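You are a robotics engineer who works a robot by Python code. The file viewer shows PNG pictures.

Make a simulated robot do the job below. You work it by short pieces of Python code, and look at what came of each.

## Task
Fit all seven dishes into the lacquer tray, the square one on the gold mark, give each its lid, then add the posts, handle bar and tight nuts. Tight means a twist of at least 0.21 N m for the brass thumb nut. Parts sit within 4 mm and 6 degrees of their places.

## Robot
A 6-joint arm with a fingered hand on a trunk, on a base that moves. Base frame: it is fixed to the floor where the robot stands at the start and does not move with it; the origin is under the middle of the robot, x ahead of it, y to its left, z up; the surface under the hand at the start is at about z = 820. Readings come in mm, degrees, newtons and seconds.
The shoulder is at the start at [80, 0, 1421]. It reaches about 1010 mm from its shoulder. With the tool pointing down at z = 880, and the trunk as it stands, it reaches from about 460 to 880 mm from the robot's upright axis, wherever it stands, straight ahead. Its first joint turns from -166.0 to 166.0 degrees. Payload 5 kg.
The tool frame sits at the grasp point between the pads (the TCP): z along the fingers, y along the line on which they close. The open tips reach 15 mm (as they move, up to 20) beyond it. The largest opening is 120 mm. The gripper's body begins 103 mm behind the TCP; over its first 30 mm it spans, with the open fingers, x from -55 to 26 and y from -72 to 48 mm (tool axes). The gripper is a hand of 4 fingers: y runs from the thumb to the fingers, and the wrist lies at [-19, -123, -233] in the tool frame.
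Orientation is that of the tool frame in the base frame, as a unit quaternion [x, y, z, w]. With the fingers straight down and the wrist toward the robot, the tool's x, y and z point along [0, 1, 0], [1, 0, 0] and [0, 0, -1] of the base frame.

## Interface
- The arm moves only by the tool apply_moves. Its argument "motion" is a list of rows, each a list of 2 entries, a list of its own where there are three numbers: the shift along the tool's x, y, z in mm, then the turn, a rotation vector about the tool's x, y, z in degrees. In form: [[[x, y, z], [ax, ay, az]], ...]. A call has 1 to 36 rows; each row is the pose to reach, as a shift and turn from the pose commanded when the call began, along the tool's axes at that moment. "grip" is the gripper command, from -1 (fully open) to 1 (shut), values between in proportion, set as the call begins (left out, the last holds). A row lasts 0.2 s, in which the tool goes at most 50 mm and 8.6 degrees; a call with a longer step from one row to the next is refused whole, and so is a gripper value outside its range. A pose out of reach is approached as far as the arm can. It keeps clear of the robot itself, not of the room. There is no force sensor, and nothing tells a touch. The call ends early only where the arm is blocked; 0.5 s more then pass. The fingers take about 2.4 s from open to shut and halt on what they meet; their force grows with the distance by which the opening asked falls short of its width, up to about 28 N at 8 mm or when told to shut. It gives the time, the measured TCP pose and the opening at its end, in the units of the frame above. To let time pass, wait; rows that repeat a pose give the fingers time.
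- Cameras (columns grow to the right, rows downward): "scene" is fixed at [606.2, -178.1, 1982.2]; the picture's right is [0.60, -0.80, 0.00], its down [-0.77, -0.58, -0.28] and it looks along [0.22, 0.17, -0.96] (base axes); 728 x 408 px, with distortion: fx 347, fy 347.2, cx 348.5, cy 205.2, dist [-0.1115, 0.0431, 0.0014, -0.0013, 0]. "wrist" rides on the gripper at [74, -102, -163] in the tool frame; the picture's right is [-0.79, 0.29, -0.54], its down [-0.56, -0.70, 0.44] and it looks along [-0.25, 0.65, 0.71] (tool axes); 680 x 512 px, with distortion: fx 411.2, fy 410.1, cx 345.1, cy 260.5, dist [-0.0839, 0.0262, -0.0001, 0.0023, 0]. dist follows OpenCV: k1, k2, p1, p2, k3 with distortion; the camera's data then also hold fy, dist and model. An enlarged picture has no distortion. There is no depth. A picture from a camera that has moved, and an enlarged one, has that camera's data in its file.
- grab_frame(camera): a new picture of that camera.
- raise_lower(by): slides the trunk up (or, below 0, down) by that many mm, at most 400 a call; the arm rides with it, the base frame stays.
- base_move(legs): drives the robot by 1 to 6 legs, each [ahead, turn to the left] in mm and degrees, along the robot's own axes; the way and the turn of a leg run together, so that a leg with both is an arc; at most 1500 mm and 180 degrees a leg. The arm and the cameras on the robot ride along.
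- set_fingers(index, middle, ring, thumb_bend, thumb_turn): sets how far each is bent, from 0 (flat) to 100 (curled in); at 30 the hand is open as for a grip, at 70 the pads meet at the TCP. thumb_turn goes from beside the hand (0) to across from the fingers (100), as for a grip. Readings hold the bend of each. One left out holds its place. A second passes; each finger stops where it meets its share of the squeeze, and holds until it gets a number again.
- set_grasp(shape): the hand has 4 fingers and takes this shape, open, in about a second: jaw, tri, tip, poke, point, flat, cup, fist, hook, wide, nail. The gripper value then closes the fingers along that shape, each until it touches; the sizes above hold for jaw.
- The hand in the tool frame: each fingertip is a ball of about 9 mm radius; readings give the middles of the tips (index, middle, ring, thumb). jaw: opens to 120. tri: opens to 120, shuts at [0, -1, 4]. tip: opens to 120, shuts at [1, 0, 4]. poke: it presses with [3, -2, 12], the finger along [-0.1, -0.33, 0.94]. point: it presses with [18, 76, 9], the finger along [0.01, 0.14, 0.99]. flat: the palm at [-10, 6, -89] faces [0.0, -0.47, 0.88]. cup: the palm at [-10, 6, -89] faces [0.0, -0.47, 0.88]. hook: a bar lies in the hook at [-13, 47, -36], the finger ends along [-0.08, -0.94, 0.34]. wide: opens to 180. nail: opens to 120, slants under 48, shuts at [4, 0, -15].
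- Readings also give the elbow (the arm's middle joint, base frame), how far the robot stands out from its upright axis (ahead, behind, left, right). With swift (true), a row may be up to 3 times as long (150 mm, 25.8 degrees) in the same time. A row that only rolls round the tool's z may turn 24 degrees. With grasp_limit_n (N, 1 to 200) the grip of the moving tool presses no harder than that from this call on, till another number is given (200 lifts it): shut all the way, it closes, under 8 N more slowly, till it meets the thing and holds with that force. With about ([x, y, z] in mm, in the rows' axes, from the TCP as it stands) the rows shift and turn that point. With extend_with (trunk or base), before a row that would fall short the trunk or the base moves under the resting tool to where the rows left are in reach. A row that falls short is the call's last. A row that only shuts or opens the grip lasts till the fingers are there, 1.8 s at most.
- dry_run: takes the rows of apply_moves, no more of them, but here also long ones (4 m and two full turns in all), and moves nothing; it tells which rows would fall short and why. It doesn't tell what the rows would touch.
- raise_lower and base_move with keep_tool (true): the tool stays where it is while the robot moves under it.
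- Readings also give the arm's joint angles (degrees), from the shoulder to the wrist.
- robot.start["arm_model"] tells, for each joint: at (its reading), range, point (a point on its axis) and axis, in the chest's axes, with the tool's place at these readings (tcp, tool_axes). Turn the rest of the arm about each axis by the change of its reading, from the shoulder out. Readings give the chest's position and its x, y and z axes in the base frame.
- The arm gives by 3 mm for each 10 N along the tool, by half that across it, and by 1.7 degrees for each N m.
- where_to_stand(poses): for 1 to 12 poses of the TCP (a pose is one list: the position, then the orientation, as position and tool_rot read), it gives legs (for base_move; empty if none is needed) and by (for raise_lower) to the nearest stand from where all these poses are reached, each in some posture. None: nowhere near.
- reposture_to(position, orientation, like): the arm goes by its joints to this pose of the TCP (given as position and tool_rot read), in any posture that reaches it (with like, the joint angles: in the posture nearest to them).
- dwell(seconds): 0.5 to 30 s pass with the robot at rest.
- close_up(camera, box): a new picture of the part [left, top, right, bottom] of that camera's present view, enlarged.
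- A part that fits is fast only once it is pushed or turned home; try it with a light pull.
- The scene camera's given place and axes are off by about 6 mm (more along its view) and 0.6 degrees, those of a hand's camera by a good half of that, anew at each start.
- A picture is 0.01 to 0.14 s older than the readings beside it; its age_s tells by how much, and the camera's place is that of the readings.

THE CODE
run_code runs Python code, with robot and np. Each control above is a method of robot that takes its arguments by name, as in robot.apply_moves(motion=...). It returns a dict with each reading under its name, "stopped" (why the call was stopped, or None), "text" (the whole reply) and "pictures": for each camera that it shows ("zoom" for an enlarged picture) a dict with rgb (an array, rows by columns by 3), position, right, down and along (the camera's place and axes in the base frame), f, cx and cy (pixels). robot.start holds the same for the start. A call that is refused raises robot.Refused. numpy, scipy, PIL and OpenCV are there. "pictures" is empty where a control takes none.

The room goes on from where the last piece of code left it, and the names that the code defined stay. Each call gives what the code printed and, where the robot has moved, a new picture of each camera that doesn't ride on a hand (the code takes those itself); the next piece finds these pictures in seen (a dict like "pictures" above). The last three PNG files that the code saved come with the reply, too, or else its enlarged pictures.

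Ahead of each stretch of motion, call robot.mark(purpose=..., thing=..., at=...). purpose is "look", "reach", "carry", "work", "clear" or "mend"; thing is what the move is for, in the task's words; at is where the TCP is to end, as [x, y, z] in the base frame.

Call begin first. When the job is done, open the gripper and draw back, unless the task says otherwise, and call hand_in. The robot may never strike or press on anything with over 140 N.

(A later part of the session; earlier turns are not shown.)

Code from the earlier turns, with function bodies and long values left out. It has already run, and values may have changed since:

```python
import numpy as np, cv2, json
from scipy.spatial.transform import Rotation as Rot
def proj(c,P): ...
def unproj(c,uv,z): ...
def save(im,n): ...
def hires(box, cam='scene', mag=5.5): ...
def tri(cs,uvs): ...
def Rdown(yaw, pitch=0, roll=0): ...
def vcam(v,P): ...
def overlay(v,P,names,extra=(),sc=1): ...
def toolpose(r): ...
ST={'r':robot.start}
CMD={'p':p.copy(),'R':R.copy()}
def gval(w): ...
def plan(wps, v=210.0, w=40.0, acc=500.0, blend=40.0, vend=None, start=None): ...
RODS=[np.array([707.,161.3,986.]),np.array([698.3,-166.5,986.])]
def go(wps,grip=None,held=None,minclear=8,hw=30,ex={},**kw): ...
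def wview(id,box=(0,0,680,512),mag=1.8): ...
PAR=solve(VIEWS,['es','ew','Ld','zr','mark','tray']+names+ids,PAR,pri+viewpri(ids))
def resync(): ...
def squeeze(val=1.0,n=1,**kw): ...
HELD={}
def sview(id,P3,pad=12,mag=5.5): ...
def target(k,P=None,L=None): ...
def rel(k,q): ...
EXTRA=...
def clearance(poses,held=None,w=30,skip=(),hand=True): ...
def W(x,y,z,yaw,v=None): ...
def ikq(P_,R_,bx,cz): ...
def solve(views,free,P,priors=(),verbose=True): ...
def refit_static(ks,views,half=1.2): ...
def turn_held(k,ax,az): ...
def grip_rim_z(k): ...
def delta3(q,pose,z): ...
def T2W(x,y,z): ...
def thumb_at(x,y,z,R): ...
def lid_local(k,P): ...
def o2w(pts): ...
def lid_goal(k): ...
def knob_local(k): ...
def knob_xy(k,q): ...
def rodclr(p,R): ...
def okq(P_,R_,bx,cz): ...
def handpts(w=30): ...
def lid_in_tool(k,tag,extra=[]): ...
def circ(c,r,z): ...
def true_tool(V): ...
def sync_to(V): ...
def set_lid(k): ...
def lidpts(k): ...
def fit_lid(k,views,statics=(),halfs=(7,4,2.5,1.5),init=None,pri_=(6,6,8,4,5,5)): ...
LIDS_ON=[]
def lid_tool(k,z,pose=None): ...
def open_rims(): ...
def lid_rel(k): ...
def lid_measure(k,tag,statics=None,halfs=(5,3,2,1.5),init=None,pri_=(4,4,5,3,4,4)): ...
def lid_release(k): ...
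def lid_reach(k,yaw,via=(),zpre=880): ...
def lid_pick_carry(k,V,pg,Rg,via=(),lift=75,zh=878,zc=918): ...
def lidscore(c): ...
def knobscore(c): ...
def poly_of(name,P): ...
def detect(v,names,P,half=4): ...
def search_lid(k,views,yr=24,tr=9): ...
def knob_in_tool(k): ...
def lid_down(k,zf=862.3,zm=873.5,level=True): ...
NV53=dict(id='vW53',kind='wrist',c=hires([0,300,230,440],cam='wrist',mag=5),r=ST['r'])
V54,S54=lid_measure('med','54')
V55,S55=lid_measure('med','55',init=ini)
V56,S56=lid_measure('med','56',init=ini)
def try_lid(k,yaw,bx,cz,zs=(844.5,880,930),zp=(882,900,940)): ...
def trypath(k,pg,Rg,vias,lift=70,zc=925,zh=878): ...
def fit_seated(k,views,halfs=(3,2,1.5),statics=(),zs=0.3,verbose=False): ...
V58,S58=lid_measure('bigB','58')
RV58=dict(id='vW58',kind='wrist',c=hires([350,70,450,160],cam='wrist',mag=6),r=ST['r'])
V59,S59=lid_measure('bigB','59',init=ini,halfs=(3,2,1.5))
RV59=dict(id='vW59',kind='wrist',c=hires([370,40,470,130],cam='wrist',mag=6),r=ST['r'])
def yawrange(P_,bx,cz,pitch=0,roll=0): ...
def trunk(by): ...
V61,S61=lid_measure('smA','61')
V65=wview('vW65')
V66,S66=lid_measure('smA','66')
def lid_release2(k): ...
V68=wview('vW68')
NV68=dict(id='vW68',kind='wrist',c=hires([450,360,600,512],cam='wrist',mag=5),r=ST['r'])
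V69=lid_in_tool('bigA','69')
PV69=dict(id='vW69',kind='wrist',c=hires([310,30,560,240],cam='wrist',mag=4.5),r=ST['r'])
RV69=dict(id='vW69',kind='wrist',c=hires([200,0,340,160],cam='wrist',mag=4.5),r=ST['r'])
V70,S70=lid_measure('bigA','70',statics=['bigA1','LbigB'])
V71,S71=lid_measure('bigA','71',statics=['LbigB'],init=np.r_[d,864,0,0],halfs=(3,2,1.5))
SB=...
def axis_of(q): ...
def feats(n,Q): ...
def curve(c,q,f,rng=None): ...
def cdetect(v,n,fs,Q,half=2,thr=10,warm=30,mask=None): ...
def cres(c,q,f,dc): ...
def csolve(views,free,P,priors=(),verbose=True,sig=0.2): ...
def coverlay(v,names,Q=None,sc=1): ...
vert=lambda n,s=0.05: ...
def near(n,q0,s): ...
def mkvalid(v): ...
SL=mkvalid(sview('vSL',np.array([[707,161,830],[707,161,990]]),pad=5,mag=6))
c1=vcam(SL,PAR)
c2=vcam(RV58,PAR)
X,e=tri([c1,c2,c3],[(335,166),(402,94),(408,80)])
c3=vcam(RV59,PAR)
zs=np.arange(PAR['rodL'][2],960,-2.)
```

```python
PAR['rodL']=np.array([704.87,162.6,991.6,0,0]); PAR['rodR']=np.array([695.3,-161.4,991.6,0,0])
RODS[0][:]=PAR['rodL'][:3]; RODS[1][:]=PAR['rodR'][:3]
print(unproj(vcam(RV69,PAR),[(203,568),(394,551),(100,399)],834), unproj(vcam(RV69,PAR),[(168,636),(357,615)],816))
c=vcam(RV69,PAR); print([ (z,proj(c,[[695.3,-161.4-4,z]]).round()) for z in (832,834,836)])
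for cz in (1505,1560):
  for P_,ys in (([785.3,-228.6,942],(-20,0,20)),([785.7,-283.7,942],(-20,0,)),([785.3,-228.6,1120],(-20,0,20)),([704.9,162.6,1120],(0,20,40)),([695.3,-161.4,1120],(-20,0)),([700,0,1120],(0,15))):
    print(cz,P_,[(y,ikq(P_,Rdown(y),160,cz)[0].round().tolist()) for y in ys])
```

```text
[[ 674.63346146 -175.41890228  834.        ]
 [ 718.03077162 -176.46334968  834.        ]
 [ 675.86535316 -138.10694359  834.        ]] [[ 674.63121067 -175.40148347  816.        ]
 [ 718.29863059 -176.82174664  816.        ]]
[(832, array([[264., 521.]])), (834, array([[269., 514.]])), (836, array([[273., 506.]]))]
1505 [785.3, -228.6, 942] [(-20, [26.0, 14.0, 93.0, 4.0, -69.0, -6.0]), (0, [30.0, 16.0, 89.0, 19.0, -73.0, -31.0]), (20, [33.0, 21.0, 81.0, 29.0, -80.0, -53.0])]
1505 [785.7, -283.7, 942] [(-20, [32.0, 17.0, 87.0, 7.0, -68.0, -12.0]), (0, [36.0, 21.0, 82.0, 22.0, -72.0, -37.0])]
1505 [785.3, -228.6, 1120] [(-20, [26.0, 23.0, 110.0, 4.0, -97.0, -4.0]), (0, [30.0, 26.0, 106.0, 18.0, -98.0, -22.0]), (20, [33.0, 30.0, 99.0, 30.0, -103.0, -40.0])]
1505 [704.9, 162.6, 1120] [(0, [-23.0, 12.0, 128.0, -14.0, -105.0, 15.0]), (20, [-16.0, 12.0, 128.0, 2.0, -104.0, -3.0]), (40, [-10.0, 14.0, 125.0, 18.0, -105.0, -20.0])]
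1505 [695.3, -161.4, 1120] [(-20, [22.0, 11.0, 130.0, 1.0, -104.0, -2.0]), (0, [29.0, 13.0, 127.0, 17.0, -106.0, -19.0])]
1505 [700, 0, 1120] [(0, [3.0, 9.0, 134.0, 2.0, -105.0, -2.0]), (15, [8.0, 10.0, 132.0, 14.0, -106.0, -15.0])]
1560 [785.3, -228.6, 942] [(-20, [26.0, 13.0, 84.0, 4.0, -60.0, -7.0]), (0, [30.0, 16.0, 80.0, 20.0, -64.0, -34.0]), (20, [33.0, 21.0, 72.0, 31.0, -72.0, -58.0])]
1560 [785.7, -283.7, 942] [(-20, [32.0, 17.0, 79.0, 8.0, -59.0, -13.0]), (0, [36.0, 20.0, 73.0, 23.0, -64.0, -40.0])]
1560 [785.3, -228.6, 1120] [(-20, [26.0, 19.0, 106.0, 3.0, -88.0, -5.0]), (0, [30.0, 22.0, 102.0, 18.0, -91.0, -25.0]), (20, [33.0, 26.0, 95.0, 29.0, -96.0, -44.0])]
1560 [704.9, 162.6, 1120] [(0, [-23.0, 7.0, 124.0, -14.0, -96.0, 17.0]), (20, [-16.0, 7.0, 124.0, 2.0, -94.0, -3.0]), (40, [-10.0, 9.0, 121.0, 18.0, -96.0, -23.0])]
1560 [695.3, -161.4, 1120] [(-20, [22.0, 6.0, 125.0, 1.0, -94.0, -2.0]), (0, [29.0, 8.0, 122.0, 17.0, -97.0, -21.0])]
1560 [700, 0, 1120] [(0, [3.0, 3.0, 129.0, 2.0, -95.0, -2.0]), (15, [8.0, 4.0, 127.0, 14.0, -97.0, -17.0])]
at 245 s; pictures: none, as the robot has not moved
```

```python
lid_release2('bigA')
trunk(55); resync()
EXTRA[:]=[e for e in EXTRA if e[2] not in('posts',)]
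for n in ('post1','post2'): EXTRA.append((circ(PAR[n],11,0)[::2,:2],957,n))
POFF=np.array([0,1.8,0]); Rg=Rdown(0); pg=np.r_[PAR['post1'][:2],941]-Rg@POFF
robot.mark(purpose='reach',thing='post',at=[float(v) for v in pg])
wps=[W(740,-60,1010,18),(np.r_[pg[:2]+[0,12],1005],Rg),(np.r_[pg[:2],984],Rg,90)]
ps=plan(wps,blend=14); print(clearance(ps,w=40))
go(wps,blend=14,grip=gval(40),hw=40)
V72=mkvalid(wview('vW72')); save(coverlay(V72,['post1','post2','rodR']),'a.png')
S72=sview('vS72',poly_of('tray',PAR),pad=6); save(S72['c']['rgb'],'b.png')
```

```text
t=246.2 p=[621.3   2.8 886. ] yaw=35.32 err=[2.3 2.5 2.4] [-0.13  0.1  -0.08] w=39.8 chest=[159.1, 0.4, 1505.4] q=[17.7, -11.1, 0.0, 110.1, 31.6, -75.7, -54.4] stopped=None
[[10.8, 25.6, 5.0], [-10.9, 26.0, 5.2], [-32.3, -8.0, -66.1], [-0.3, -33.7, 2.5]]
t=247.5 p=[621.8   3.1 938.8] yaw=35.32 err=[2.8 2.8 0.2] [-0.03  0.05 -0.08] w=33.7 chest=[159.5, -0.7, 1559.6] q=[17.7, -11.2, 0.0, 110.0, 31.8, -75.4, -54.6] stopped=None
{'post1': (18.2, 10), 'post2': (34.0, 10)}
check n=11 ikerr=0.0 rodclear=28 elbowclear=328 qmin=[ 17. -10.  87.  18. -80. -52.] qmax=[ 31.  16. 110.  31. -71. -29.] dq=6
   armclear 185
t=250.0 p=[ 782.9 -228.4  984.7] yaw=0.00 err=[-0.6  0.2  0.7] [ 0.   -0.16  0.  ] w=38.1 chest=[159.6, -1.0, 1559.6] q=[30.7, 15.7, 0.0, 87.4, 19.0, -71.0, -31.6] stopped=None
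at 250 s; pictures: scene, a.png, b.png
```

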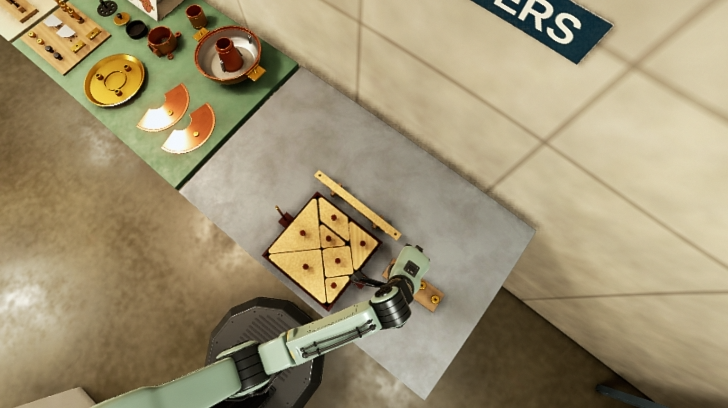

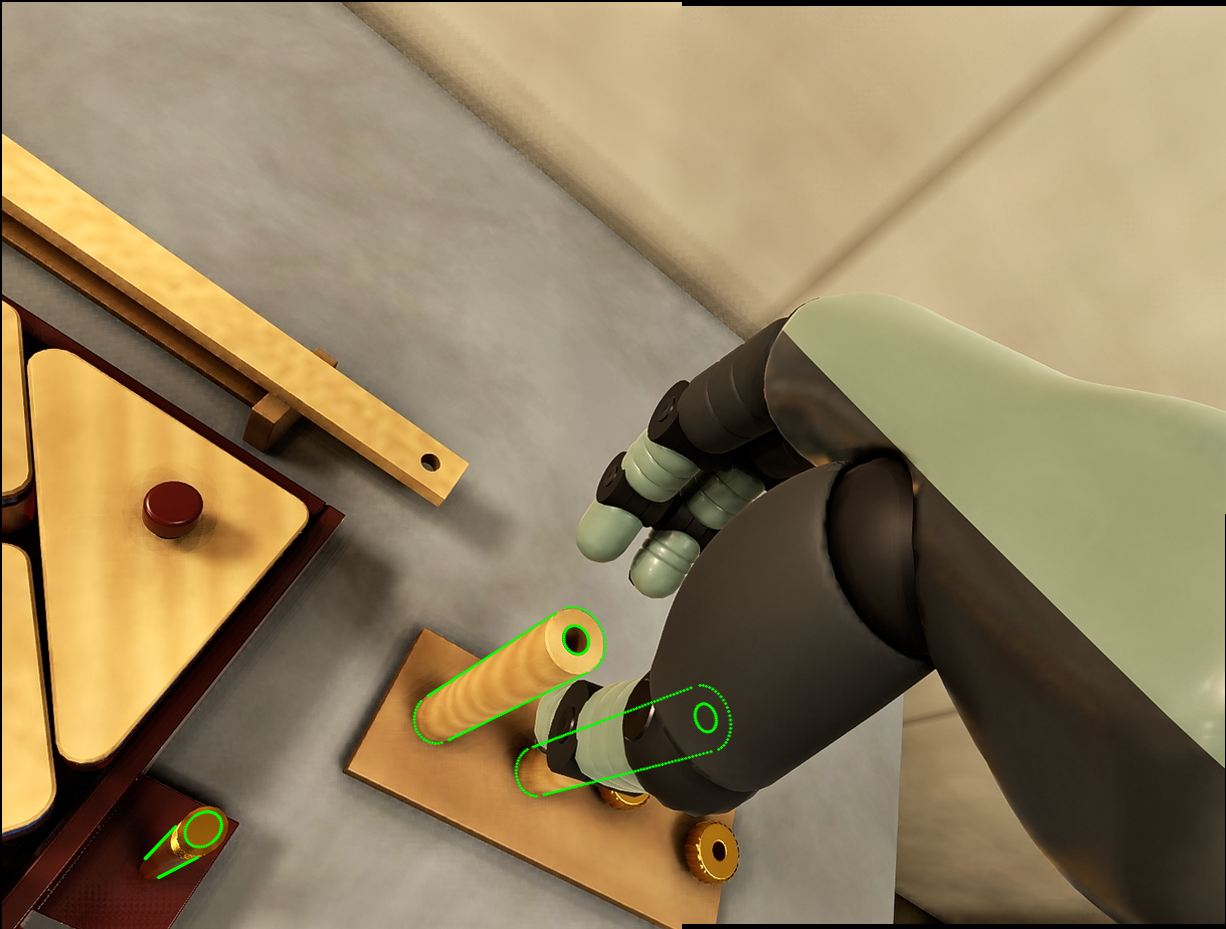

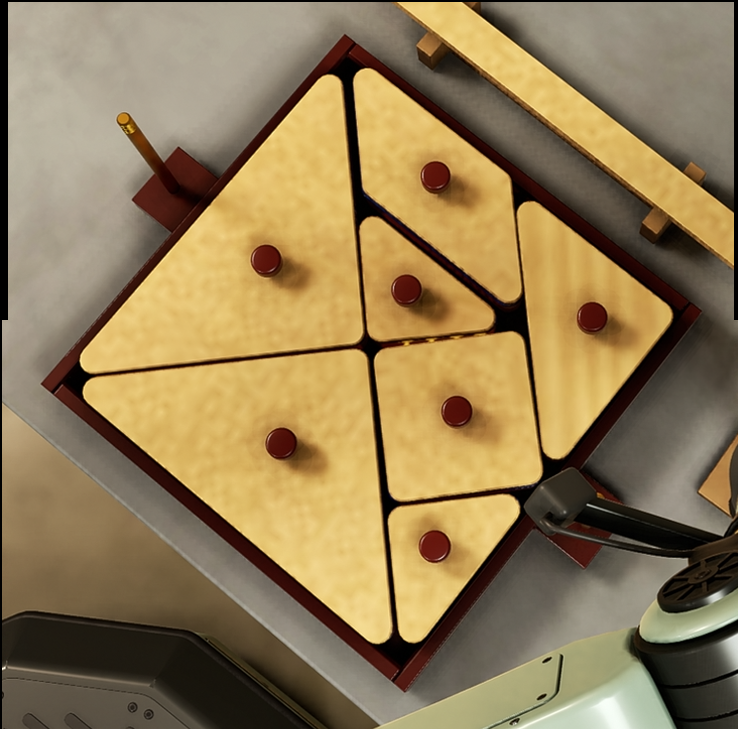

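```python
for k in LIDS_ON:
    n='L'+k; PAR[n]=np.r_[PAR[k+'1'][:3],863.5,0,0]; q0=PAR[n].copy()
    for h in (4,2.5,1.5):
        S72['obs']=detect(S72,[n],PAR,half=h)
        PAR.update(solve([S72],[n],PAR,[lambda Q:(Q[n]-q0)/np.array((4,4,5,.01,.01,.01))],verbose=False))
    print(k,'lid vs dish',lid_rel(k)[0],'lid vs nominal',rel(k,PAR[n][:3]),'dish vs nominal',rel(k,PAR[k+'1']))
def cview(v,spec,halfs=(3,1.5,1),free=(),pri=(),warm=25,vp=(1.2,1.2,1.2,.2,.2,.2),others=(),verbose=True):
    i=v['id']; PAR.setdefault(i,np.zeros(6))
    for h in halfs:
        v['cobs']=sum([cdetect(v,n,fs,PAR,h,warm=warm) for n,fs in spec.items()],[])
        PAR.update(csolve([v]+list(others),[i]+list(free),PAR,[lambda Q:Q[i]/np.array(vp)]+list(pri),verbose=verbose and h==halfs[-1]))
cview(V72,{'post1':['bore','topfar','sil','bot'],'rodR':[('sil',-24,-120),'tipall'],'nut2':['bore']})
print(true_tool(V72)[0])
```

```text
sq lid vs dish [-0.2   0.49  0.96] lid vs nominal [-1.04 -1.28  1.46] dish vs nominal [-0.83 -1.76  0.5 ]
par lid vs dish [ 1.43  0.87 -1.68] lid vs nominal [ 2.13 -0.67 -0.46] dish vs nominal [ 0.72 -1.58  1.22]
smB lid vs dish [-3.18  0.46 -0.12] lid vs nominal [-2.52  1.22 -0.57] dish vs nominal [ 0.67  0.86 -0.45]
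med lid vs dish [-2.27 -0.14 -0.26] lid vs nominal [-1.12 -1.77 -0.35] dish vs nominal [ 1.14 -1.56 -0.09]
bigB lid vs dish [-0.48  0.22 -0.1 ] lid vs nominal [-2.12  1.75 -0.1 ] dish vs nominal [-1.64  1.54 -0.  ]
smA lid vs dish [-0.58  0.03  0.44] lid vs nominal [-2.59 -1.44  0.25] dish vs nominal [-2.01 -1.45 -0.19]
bigA lid vs dish [-0.35 -0.24 -0.1 ] lid vs nominal [-1.96  0.69 -0.13] dish vs nominal [-1.61  0.93 -0.03]
vW72 [0.75, -0.32, -0.02, 0.03, 0.05, -0.11] +- [0.21, 0.19, 0.24, 0.04, 0.05, 0.04]
vW72/post1.bore:+0.03~0.04/46 vW72/post1.topfar:-0.15~0.15/22 vW72/post1.sil:+0.03~0.15/101 vW72/post1.bot:-0.05~0.07/16 vW72/rodR.sil:+0.01~0.05/88 vW72/rodR.tipall:+0.52~0.52/27 vW72/nut2.bore:-0.17~0.17/42
[ 783.17342566 -228.67004672  985.10992368]
at 250 s; pictures: none, as the robot has not moved
```

```python
for k,views in (('smB',[S72,V56,V54,V68,V65]),('par',[S72,V56,V54,V65]),('sq',[S72,V56,V54,V65]),('med',[S72,V72,V69])):
    n='L'+k; q0=PAR[n].copy()
    for h in (2,1.3,1.0):
        for v in views: v['obs']=detect(v,[n],PAR,half=h)
        PAR.update(solve(views,[n],PAR,[lambda Q:(Q[n]-q0)/np.array((4,4,5,4,4,4))],verbose=h==1.0))
    print(k,'lid vs dish',lid_rel(k),'vs nominal',rel(k,PAR[n][:3]))
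for v in (V56,): v['obs']=[]
im=overlay(V56,PAR,['smB1','sq1','par1'],sc=2)[700:1850,0:1100]; save(im,'a.png')
```

```text
LsmB [741.34, 0.45, -2.12, 865.06, -0.11, 4.04] +- [0.06, 0.06, 0.13, 0.11, 0.18, 0.19]
vS72/LsmB:0.52/57 vS72/LsmB_b:0.57/27 vS72/LsmB_k:0.95/12 vW56/LsmB:0.25/49 vW56/LsmB_b:0.12/23 vW56/LsmB_k:0.88/13 vW54/LsmB:0.39/55 vW54/LsmB_b:0.20/26 vW54/LsmB_k:0.86/13 vW68/LsmB:0.19/24 vW68/LsmB_b:0.54/42 vW68/LsmB_k:0.97/13 vW65/LsmB:0.08/17 vW65/LsmB_b:0.43/39 vW65/LsmB_k:0.97/10
smB lid vs dish (array([-2.78,  0.4 , -0.02]), array([ 8.6506e+02, -1.1000e-01,  4.0400e+00])) vs nominal [-2.13  1.17 -0.47]
Lpar [800.63, 29.33, -2.12, 865.37, -0.38, 3.04] +- [0.07, 0.09, 0.09, 0.12, 0.14, 0.14]
vS72/Lpar:0.22/87 vS72/Lpar_b:0.11/44 vS72/Lpar_k:0.97/12 vW56/Lpar:0.13/47 vW56/Lpar_b:0.29/37 vW56/Lpar_k:0.90/13 vW54/Lpar:0.16/66 vW54/Lpar_b:0.23/42 vW54/Lpar_k:0.91/13 vW65/Lpar:0.35/33 vW65/Lpar_b:0.09/52 vW65/Lpar_k:1.05/10
par lid vs dish (array([ 1.54,  0.84, -1.69]), array([ 8.6537e+02, -3.8000e-01,  3.0400e+00])) vs nominal [ 2.24 -0.69 -0.47]
Lsq [697.0, -65.8, -0.38, 865.64, -1.2, 2.13] +- [0.07, 0.06, 0.11, 0.17, 0.2, 0.17]
vS72/Lsq:0.18/85 vS72/Lsq_b:0.28/33 vS72/Lsq_k:0.69/10 vW56/Lsq:0.32/49 vW56/Lsq_k:0.28/7 vW54/Lsq:0.16/54 vW54/Lsq_k:0.35/4 vW65/Lsq:0.14/16 vW65/Lsq_b:0.20/52
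sq lid vs dish (array([-0.46,  0.3 ,  0.78]), array([865.64,  -1.2 ,   2.13])) vs nominal [-1.3  -1.47  1.27]
Lmed [783.0, -90.24, -2.1, 864.87, -0.2, -0.2] +- [0.08, 0.07, 0.08, 0.14, 0.2, 0.15]
vS72/Lmed:0.39/43 vS72/Lmed_b:0.11/85 vS72/Lmed_k:0.21/11 vW72/Lmed:0.32/89 vW72/Lmed_b:0.20/39 vW72/Lmed_k:0.17/11 vW69/Lmed:0.07/45 vW69/Lmed_b:0.03/35 vW69/Lmed_k:0.09/7
med lid vs dish (array([-2.28, -0.16, -0.36]), array([ 8.6487e+02, -2.0000e-01, -2.0000e-01])) vs nominal [-1.13 -1.79 -0.45]
at 250 s; pictures: a.png
```

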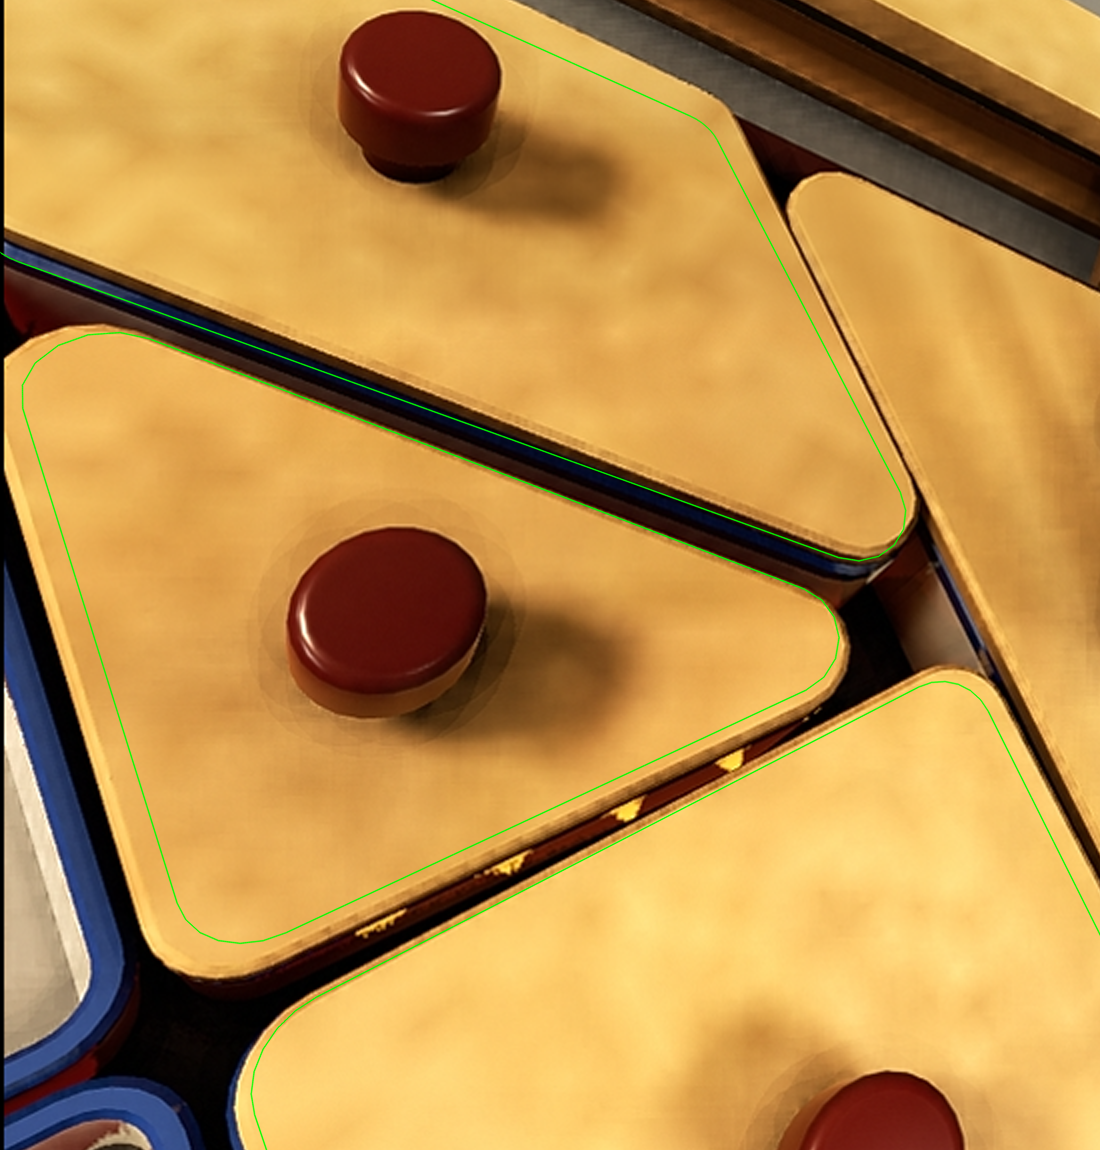

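```python
_feats0=feats
def feats(n,Q):
    if n.startswith('kn_'):
        R,H=Q['dkn']; return {'topfar':('circ',-0.6,R,'far'),'bot':('circ',-H,R,'near'),'sil':('sil',-1.5,-H+1,R)}
    return _feats0(n,Q)
PAR['dkn']=np.array([9.,10.])
for k in LIDS_ON: PAR['kn_'+k]=np.r_[knob_xy(k,PAR['L'+k]),884.5,0,0]
sp=[(S72,LIDS_ON),(V56,['par','smB']),(V54,['par','smB']),(V55,['par','smB']),(V65,['par','smB','bigB']),(V66,['par','smB','bigB']),(V68,['par','smB','bigB','smA']),(V72,['med']),(V71,['bigB','sq']),(V70,['bigB','sq']),(V58,['smB']),(V59,['smB'])]
ks=[k for k in LIDS_ON if k!='bigA']
for h in (2,1.2,.8):
    for v,kk in sp: mkvalid(v); v['cobs']=sum([cdetect(v,'kn_'+k,['topfar']+([] if v is S72 else ['bot']),PAR,h,warm=10,thr=30) for k in kk if k in ks],[])
    PAR.update(csolve([v for v,_ in sp],['kn_'+k for k in ks]+['dkn'],PAR,[vert('kn_'+k,.01) for k in ks],verbose=False))
for k in ks: print(k,PAR['kn_'+k][:3].round(2),'vs dish',(PAR['kn_'+k][:2]-knob_xy(k,PAR[k+'1'])).round(2),'vs nominal',(PAR['kn_'+k][:2]-knob_xy(k,target(k))).round(2))
print(PAR['dkn'])
save(cv2.resize(V68['c']['rgb'][90:420,400:780],None,fx=3,fy=3,interpolation=cv2.INTER_CUBIC),'a.png'); save(cv2.resize(V59['c']['rgb'][650:929,600:1000],None,fx=3,fy=3,interpolation=cv2.INTER_CUBIC),'b.png')
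```

```text
sq [697.2  -65.64 883.88] vs dish [-0.26  0.47] vs nominal [-1.14 -1.26]
par [800.37  28.56 883.87] vs dish [1.28 0.07] vs nominal [ 1.95 -1.53]
smB [7.3581e+02 5.5000e-01 8.8404e+02] vs dish [-3.07  0.3 ] vs nominal [-2.38  1.18]
med [787.78 -96.06 885.5 ] vs dish [-2.58 -0.58] vs nominal [-1.49 -2.18]
bigB [700.22  77.57 883.89] vs dish [-0.59 -0.45] vs nominal [-2.18  1.13]
smA [ 629.75 -101.86  884.03] vs dish [-0.62  0.02] vs nominal [-2.65 -1.37]
[ 8.76092054 10.69908816]
at 250 s; pictures: a.png, b.png
```

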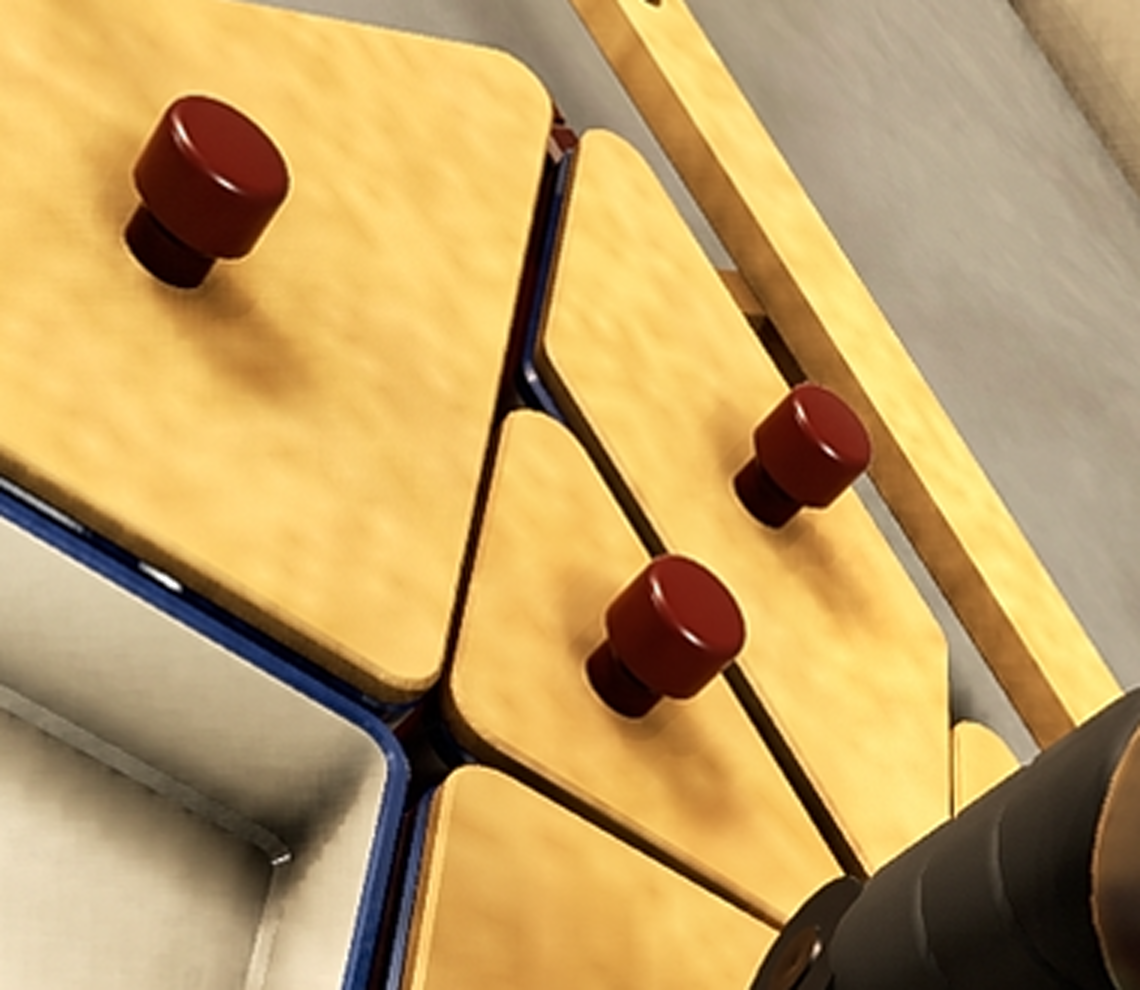

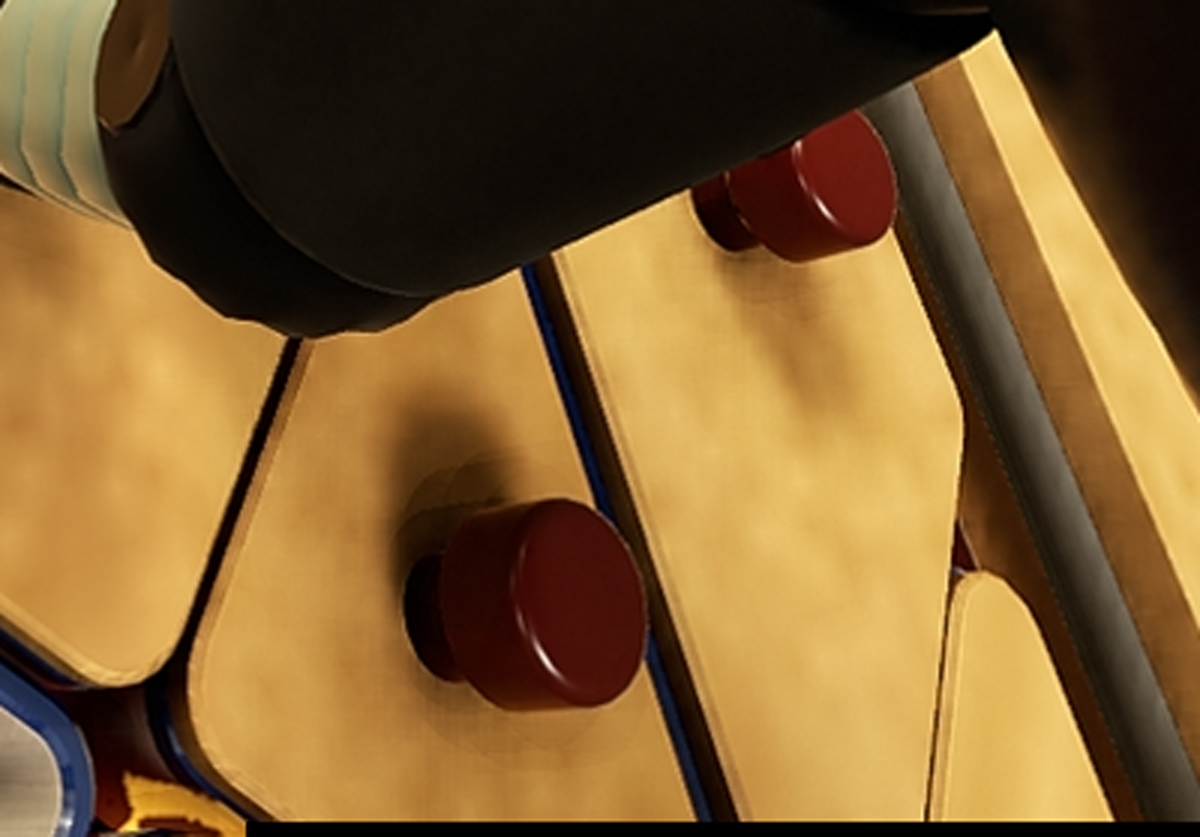

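```python
sync_to(V72)
go([(pg+[0,0,18],Rg),(pg,Rg)],v=80,blend=5,hw=38)
squeeze(n=4,grasp_limit_n=10)
def set_cyl(n,pg,Rg):
    C,R=axis_of(PAR[n]); HELD[n]=(Rg.T@(C-pg),Rg.T@R[:,2])
def cyl_from_hand(n):
    tp,tR=toolpose(ST['r']); a=tR@HELD[n][1]; rv=np.cross([0,0,1],a); PAR[n]=np.r_[tp+tR@HELD[n][0],np.degrees(rv[:2]/max(np.linalg.norm(rv),1e-9)*np.arccos(a[2]))]
def cyl_to_hand(n):
    tp,tR=toolpose(ST['r']); C,R=axis_of(PAR[n]); HELD[n]=(tR.T@(C-tp),tR.T@R[:,2])
set_cyl('post1',pg,Rg)
V73=mkvalid(wview('vW73'))
q0=PAR['post1'].copy()
cview(V73,{'post1':[('sil',-40,-128),'bot'],'rodR':[('sil',-24,-120)],'nut2':['bore']},free=['post1'],pri=[near('post1',q0,(3,3,1,1.5,1.5))])
save(coverlay(V73,['post1','post2','rodR']),'a.png')
```

```text
cmd->true [-0.3 -0.1  1.1] [ 0.09 -0.14 -0.07]
check n=4 ikerr=0.0 rodclear=51 elbowclear=328 qmin=[ 30.  16.  80.  19. -70. -34.] qmax=[ 31.  16.  86.  20. -64. -32.] dq=2
   armclear 149
t=251.3 p=[ 784.  -228.6  940.2] yaw=0.00 err=[ 0.5  0.  -0.8] [-0.08 -0.24 -0.  ] w=38.1 chest=[159.4, -0.9, 1559.6] q=[30.6, 15.6, 0.0, 80.2, 20.0, -64.0, -34.3] stopped=None
t=253.5 p=[ 783.7 -228.4  940.5] yaw=0.00 err=[ 0.2  0.2 -0.5] [-0.16 -0.32 -0.  ] w=12.6 chest=[159.6, -0.9, 1559.6] q=[30.7, 15.4, 0.0, 80.4, 20.0, -64.0, -34.3] stopped=None
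[[11.1, 10.9, 4.0], [-11.7, 14.9, 5.0], [-32.8, -7.3, -75.5], [0.0, -16.0, 2.9]] [69.0, 66.0, 100.0, 65.0, 100.0]
vW73 [-0.54, -0.59, 1.51, 0.09, -0.04, -0.03] +- [0.71, 0.48, 0.43, 0.09, 0.13, 0.1]
post1 [782.45, -230.76, 957.49, 0.84, -1.66] +- [1.4, 1.03, 0.94, 0.48, 0.66]
vW73/post1.sil:+0.08~0.08/69 vW73/post1.bot:+0.02~0.18/11 vW73/rodR.sil:+0.02~0.03/91 vW73/nut2.bore:-0.12~0.12/43
at 254 s; pictures: scene, a.png
```

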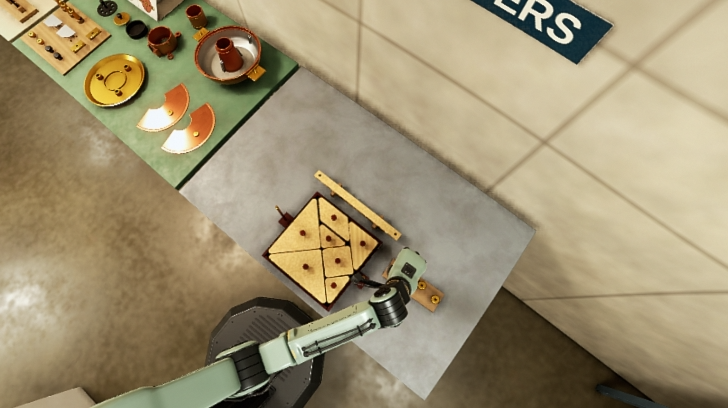

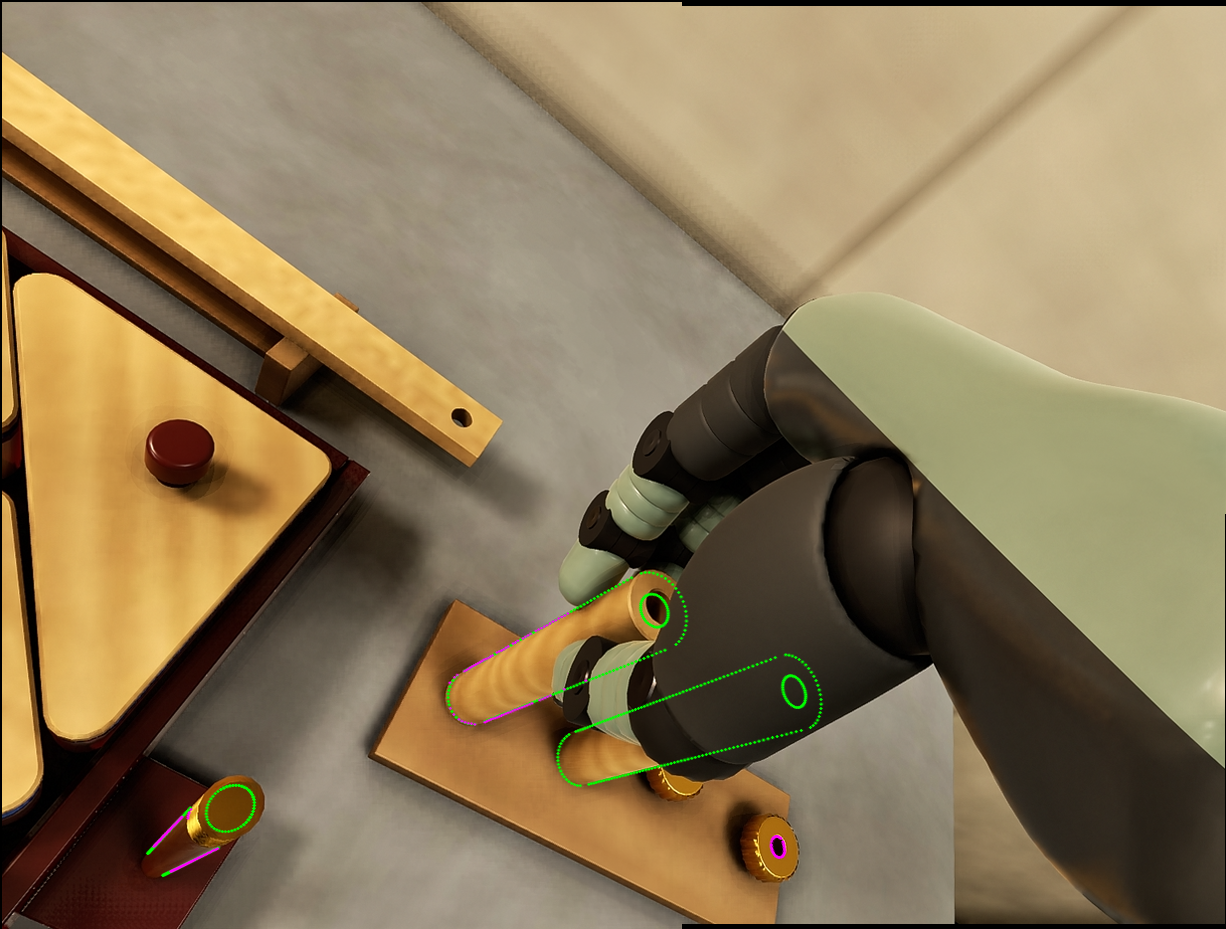

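```python
cview(V73,{'post1':['bore',('sil',-40,-128),'bot'],'rodR':[('sil',-24,-120)],'nut2':['bore']},free=['post1'],pri=[near('post1',q0,(3,3,.7,2,2))],halfs=(1.5,1))
tp,tR=true_tool(V73); C,R=axis_of(PAR['post1']); HELD['post1']=(tR.T@(C-tp),tR.T@R[:,2]); print(HELD['post1'])
def cyl_pts(n,r,L):
    h,a=HELD[n]; return np.array([[*(h-a*s),r] for s in np.linspace(r,L-r,14)])
def tool_for_cyl(n,Ptop,yaw):
    h,a=HELD[n]; R=Rdown(yaw); aw=R@a; rv=np.cross(aw,[0,0,1.]); R=Rot.from_rotvec(rv).as_matrix()@R; return np.array(Ptop)-R@h,R
def rodchk(ps,held=None,w=20):
    out=[]
    for H in (handpts(w),held):
        if H is None: continue
        out.append([round(min((np.hypot(np.hypot(*((p+H[:,:3]@R.T)[:,:2]-rd[:2]).T),np.maximum((p+H[:,:3]@R.T)[:,2]-rd[2],0))-H[:,3]-4).min() for p,R in ps),1) for rd in RODS])
    return out
EXTRA[:]=[e for e in EXTRA if e[2]!='post1']
hp=cyl_pts('post1',11,131); pp,Rp=tool_for_cyl('post1',[*PAR['rodL'][:2],991.6+131+9],15)
robot.mark(purpose='carry',thing='post',at=[float(v) for v in pp-[0,0,166]])
wps=[(CMD['p']+[0,0,40],CMD['R'],90),(CMD['p']+[0,8,100],CMD['R']),(np.r_[pp[:2]+[14,-70],pp[2]+16],Rp),(pp+[0,0,10],Rp),(pp,Rp,60)]
ps=plan(wps,blend=12,v=200,acc=450); print(clearance(ps[2:],hp,w=14),rodchk(ps,hp))
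go(wps,blend=12,v=200,acc=450,hw=14)
def post_measure(n,rod,tag,statics={},sil=(-40,-128),rodrng=(-24,-140),pri=(2,2,.7,2,2),halfs=(3,1.5,1)):
    V=mkvalid(wview('vW'+tag)); Z=mkvalid(dict(id='vW'+tag,kind='wrist',c=hires([200,290,400,450],cam='wrist',mag=5),r=ST['r']))
    cyl_from_hand(n); q0=PAR[n].copy(); i=V['id']; PAR[i]=np.zeros(6)
    for h in halfs:
        Z['cobs']=cdetect(Z,n,['bore',('sil',*sil),'bot'],PAR,h,warm=25)+cdetect(Z,rod,[('sil',*rodrng)],PAR,h,warm=15)
        V['cobs']=sum([cdetect(V,m,fs,PAR,h,warm=10) for m,fs in statics.items()],[])
        PAR.update(csolve([Z,V],[i,n],PAR,[lambda Q:Q[i]/np.array((1.2,1.2,1.2,.2,.2,.2)),near(n,q0,pri)],verbose=h==halfs[-1]))
    C,R=axis_of(PAR[n]); B=C-R[:,2]*PAR['dpost'][1]
    tp,tR=true_tool(V); HELD[n]=(tR.T@(C-tp),tR.T@R[:,2])
    print('bottom-rodtip',(B-PAR[rod][:3]).round(2),'top-rod',(C-PAR[rod][:3]).round(2),'held',HELD[n][0].round(2),HELD[n][1].round(3),ST['r']['fingertips'])
    save(coverlay(V,[n,rod]+list(statics)),'a.png'); save(coverlay(Z,[n,rod]),'b.png'); return V,Z
V74,Z74=post_measure('post1','rodL','74')
```

```text
vW73 [-0.53, -0.58, 1.48, 0.08, -0.04, -0.03] +- [0.68, 0.48, 0.42, 0.09, 0.12, 0.1]
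post1 [782.4, -230.91, 957.18, 1.0, -1.69] +- [0.58, 0.46, 0.63, 0.21, 0.23]
vW73/post1.bore:+0.01~0.08/10 vW73/post1.sil:+0.05~0.08/65 vW73/post1.bot:+0.03~0.24/14 vW73/rodR.sil:+0.03~0.03/91 vW73/nut2.bore:-0.13~0.13/46
(array([ -2.69246565,  -2.21220815, -17.78985106]), array([-0.02088115, -0.02437506, -0.99948478]))
{'board': (28.1, 0), 'post2': (32.2, 0)} [[np.float64(104.5), np.float64(54.9)], [np.float64(5.0), np.float64(60.2)]]
check n=16 ikerr=0.0 rodclear=56 elbowclear=326 qmin=[-19.   8.  82.  -3. -97. -33.] qmax=[ 30.  16. 124.  19. -66.   2.] dq=6
   armclear 159
t=257.1 p=[ 705.   164.7 1113.2] yaw=15.10 err=[-1.  -0.6 -0.5] [-0.1   0.06  0.11] w=11.5 chest=[159.7, -1.0, 1559.7] q=[-18.7, 7.3, 0.0, 122.5, -3.3, -94.2, 2.0] stopped=None
vW74 [0.38, 0.16, 0.04, -0.02, -0.1, 0.02] +- [0.91, 0.74, 0.97, 0.14, 0.17, 0.17]
post1 [705.85, 164.01, 1131.06, -0.73, 1.62] +- [1.05, 0.57, 0.65, 0.14, 0.23]
vW74/post1.bore:-0.04~0.05/31 vW74/post1.sil:-0.00~0.01/75 vW74/post1.bot:+0.00~0.02/20 vW74/rodL.sil:+0.06~0.07/99
bottom-rodtip [-2.73 -0.26  8.7 ] top-rod [  0.98   1.41 139.46] held [-6.600e-01  1.000e-02 -1.751e+01] [-0.019  0.006 -1.   ] [[11.3, 10.5, 5.0], [-11.9, 15.8, 4.6], [-33.1, -4.5, -77.4], [0.0, -16.0, 2.9]]
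at 257 s; pictures: scene, a.png, b.png
```

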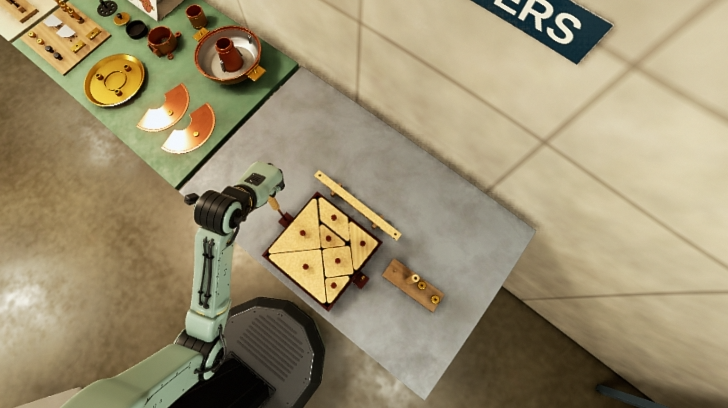

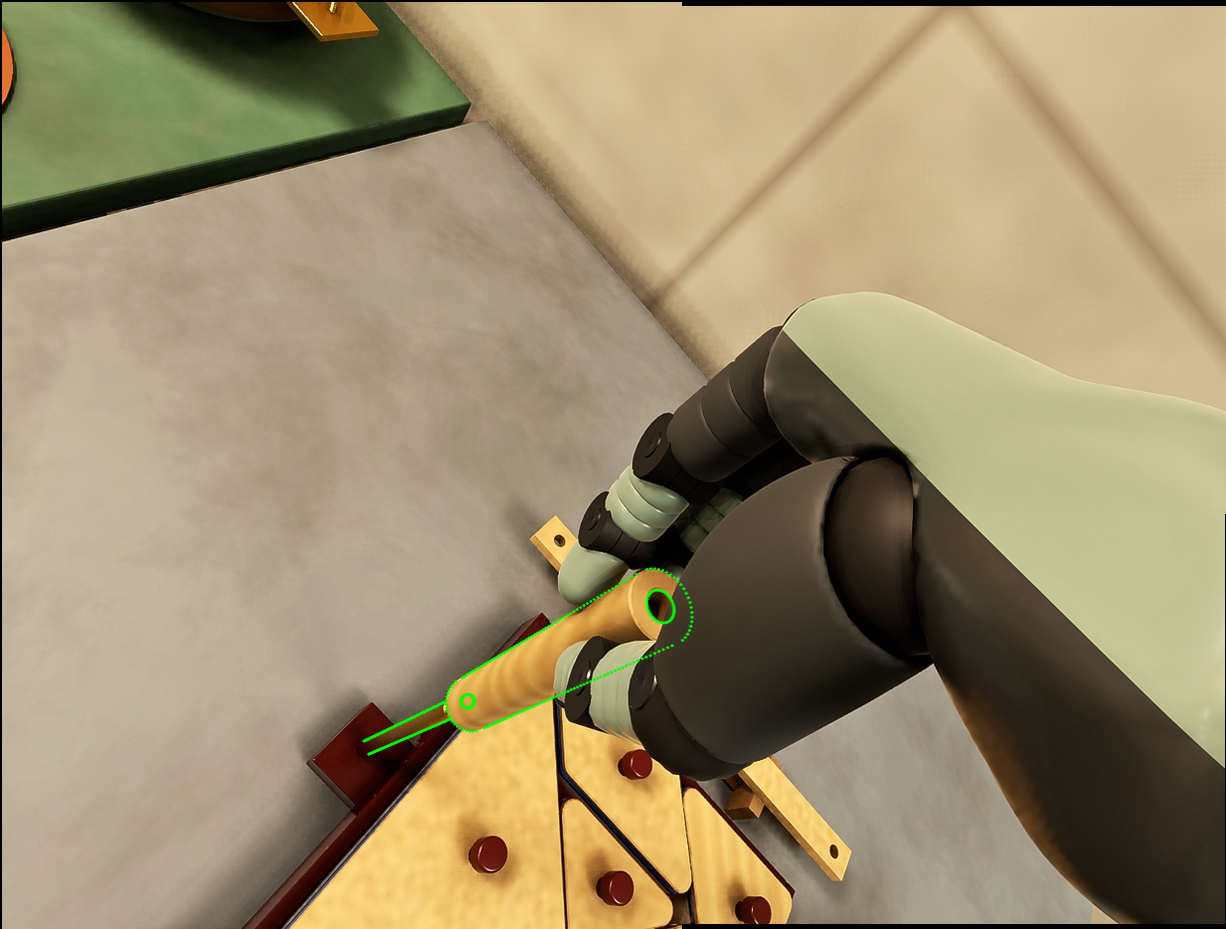

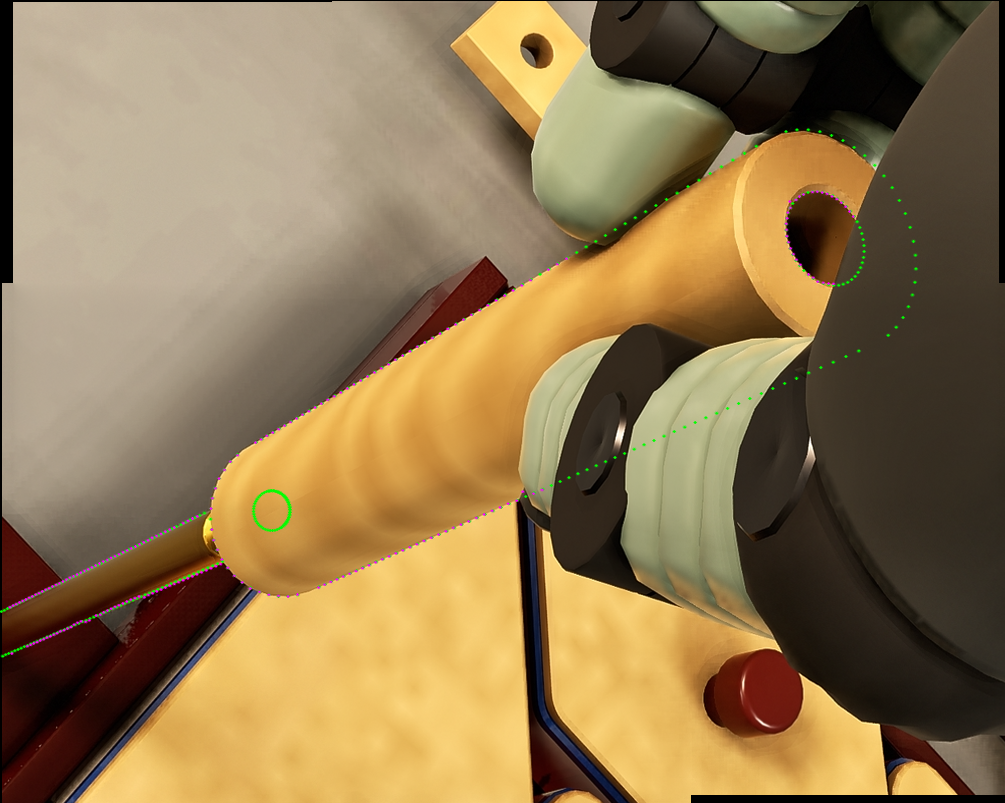

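```python
def post_measure2(n,rod,tag,statics={},sil=(-40,-128),rodrng=(-24,-140),pri=(2,2,.7,2,2),halfs=(3,1.5,1),ssil=(-70,-128),views=None,zbox=[200,290,400,450],bot=True,vp=(1.2,1.2,1.2,.2,.2,.2)):
    if views is None:
        V=mkvalid(wview('vW'+tag)); Z=mkvalid(dict(id='vW'+tag,kind='wrist',c=hires(zbox,cam='wrist',mag=5),r=ST['r'])); cyl_from_hand(n)
    else: V,Z=views
    S=mkvalid(sview('vS'+tag,np.array([PAR[n][:3],PAR[rod][:3]-[0,0,160]]),pad=5,mag=6)) if ssil else None
    q0=PAR[n].copy(); i=V['id']; PAR[i]=np.zeros(6)
    for h in halfs:
        Z['cobs']=cdetect(Z,n,['bore',('sil',*sil)]+(['bot'] if bot else []),PAR,h,warm=25)+(cdetect(Z,rod,[('sil',*rodrng)],PAR,h,warm=15) if rodrng else [])
        V['cobs']=sum([cdetect(V,m,fs,PAR,h,warm=10,thr=30) for m,fs in statics.items()],[])
        if S: S['cobs']=cdetect(S,n,[('sil',*ssil)]+(['bot'] if bot else []),PAR,h,warm=40)
        PAR.update(csolve([Z,V]+([S] if S else []),[i,n],PAR,[lambda Q:Q[i]/np.array(vp),near(n,q0,pri)],verbose=h==halfs[-1]))
    C,R=axis_of(PAR[n]); B=C-R[:,2]*PAR['dpost'][1]
    tp,tR=true_tool(V); HELD[n]=(tR.T@(C-tp),tR.T@R[:,2])
    print('bottom-rodtip',(B-PAR[rod][:3]).round(2),'top-rod',(C-PAR[rod][:3]).round(2),'held',HELD[n][0].round(2),HELD[n][1].round(3),ST['r']['fingertips'])
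    save(coverlay(V,[n,rod]+list(statics)),'a.png'); save(coverlay(Z,[n,rod]),'b.png')
    if S: save(coverlay(S,[n,rod],sc=2),'c.png')
    return V,Z,S
KN=lambda *ks:{'kn_'+k:['topfar','bot'] for k in ks}
V74,Z74,S74=post_measure2('post1','rodL','74',statics=KN('bigB','smB','par'),views=(V74,Z74),halfs=(2,1.2,1))
```

```text
vW74 [0.65, 0.42, -0.56, -0.09, -0.23, -0.07] +- [0.57, 0.33, 0.42, 0.05, 0.06, 0.07]
post1 [707.31, 163.03, 1129.86, -0.6, 1.91] +- [0.21, 0.31, 0.39, 0.11, 0.1]
vW74/post1.bore:-0.01~0.03/33 vW74/post1.sil:+0.06~0.06/74 vW74/post1.bot:-0.07~0.07/19 vW74/rodL.sil:-0.00~0.08/92 vW74/kn_bigB.topfar:+0.05~0.05/23 vW74/kn_bigB.bot:+0.02~0.09/19 vW74/kn_smB.topfar:+0.01~0.05/20 vW74/kn_smB.bot:+0.01~0.04/12 vW74/kn_par.topfar:-0.02~0.06/17 vW74/kn_par.bot:+0.01~0.15/13 vS74/post1.sil:-0.01~0.06/54 vS74/post1.bot:+0.11~0.12/20
bottom-rodtip [-1.92 -0.93  7.51] top-rod [  2.44   0.43 138.26] held [ -1.58   1.41 -15.57] [-0.022  0.013 -1.   ] [[11.3, 10.5, 5.0], [-11.9, 15.8, 4.6], [-33.1, -4.5, -77.4], [0.0, -16.0, 2.9]]
at 257 s; pictures: a.png, b.png, c.png
```

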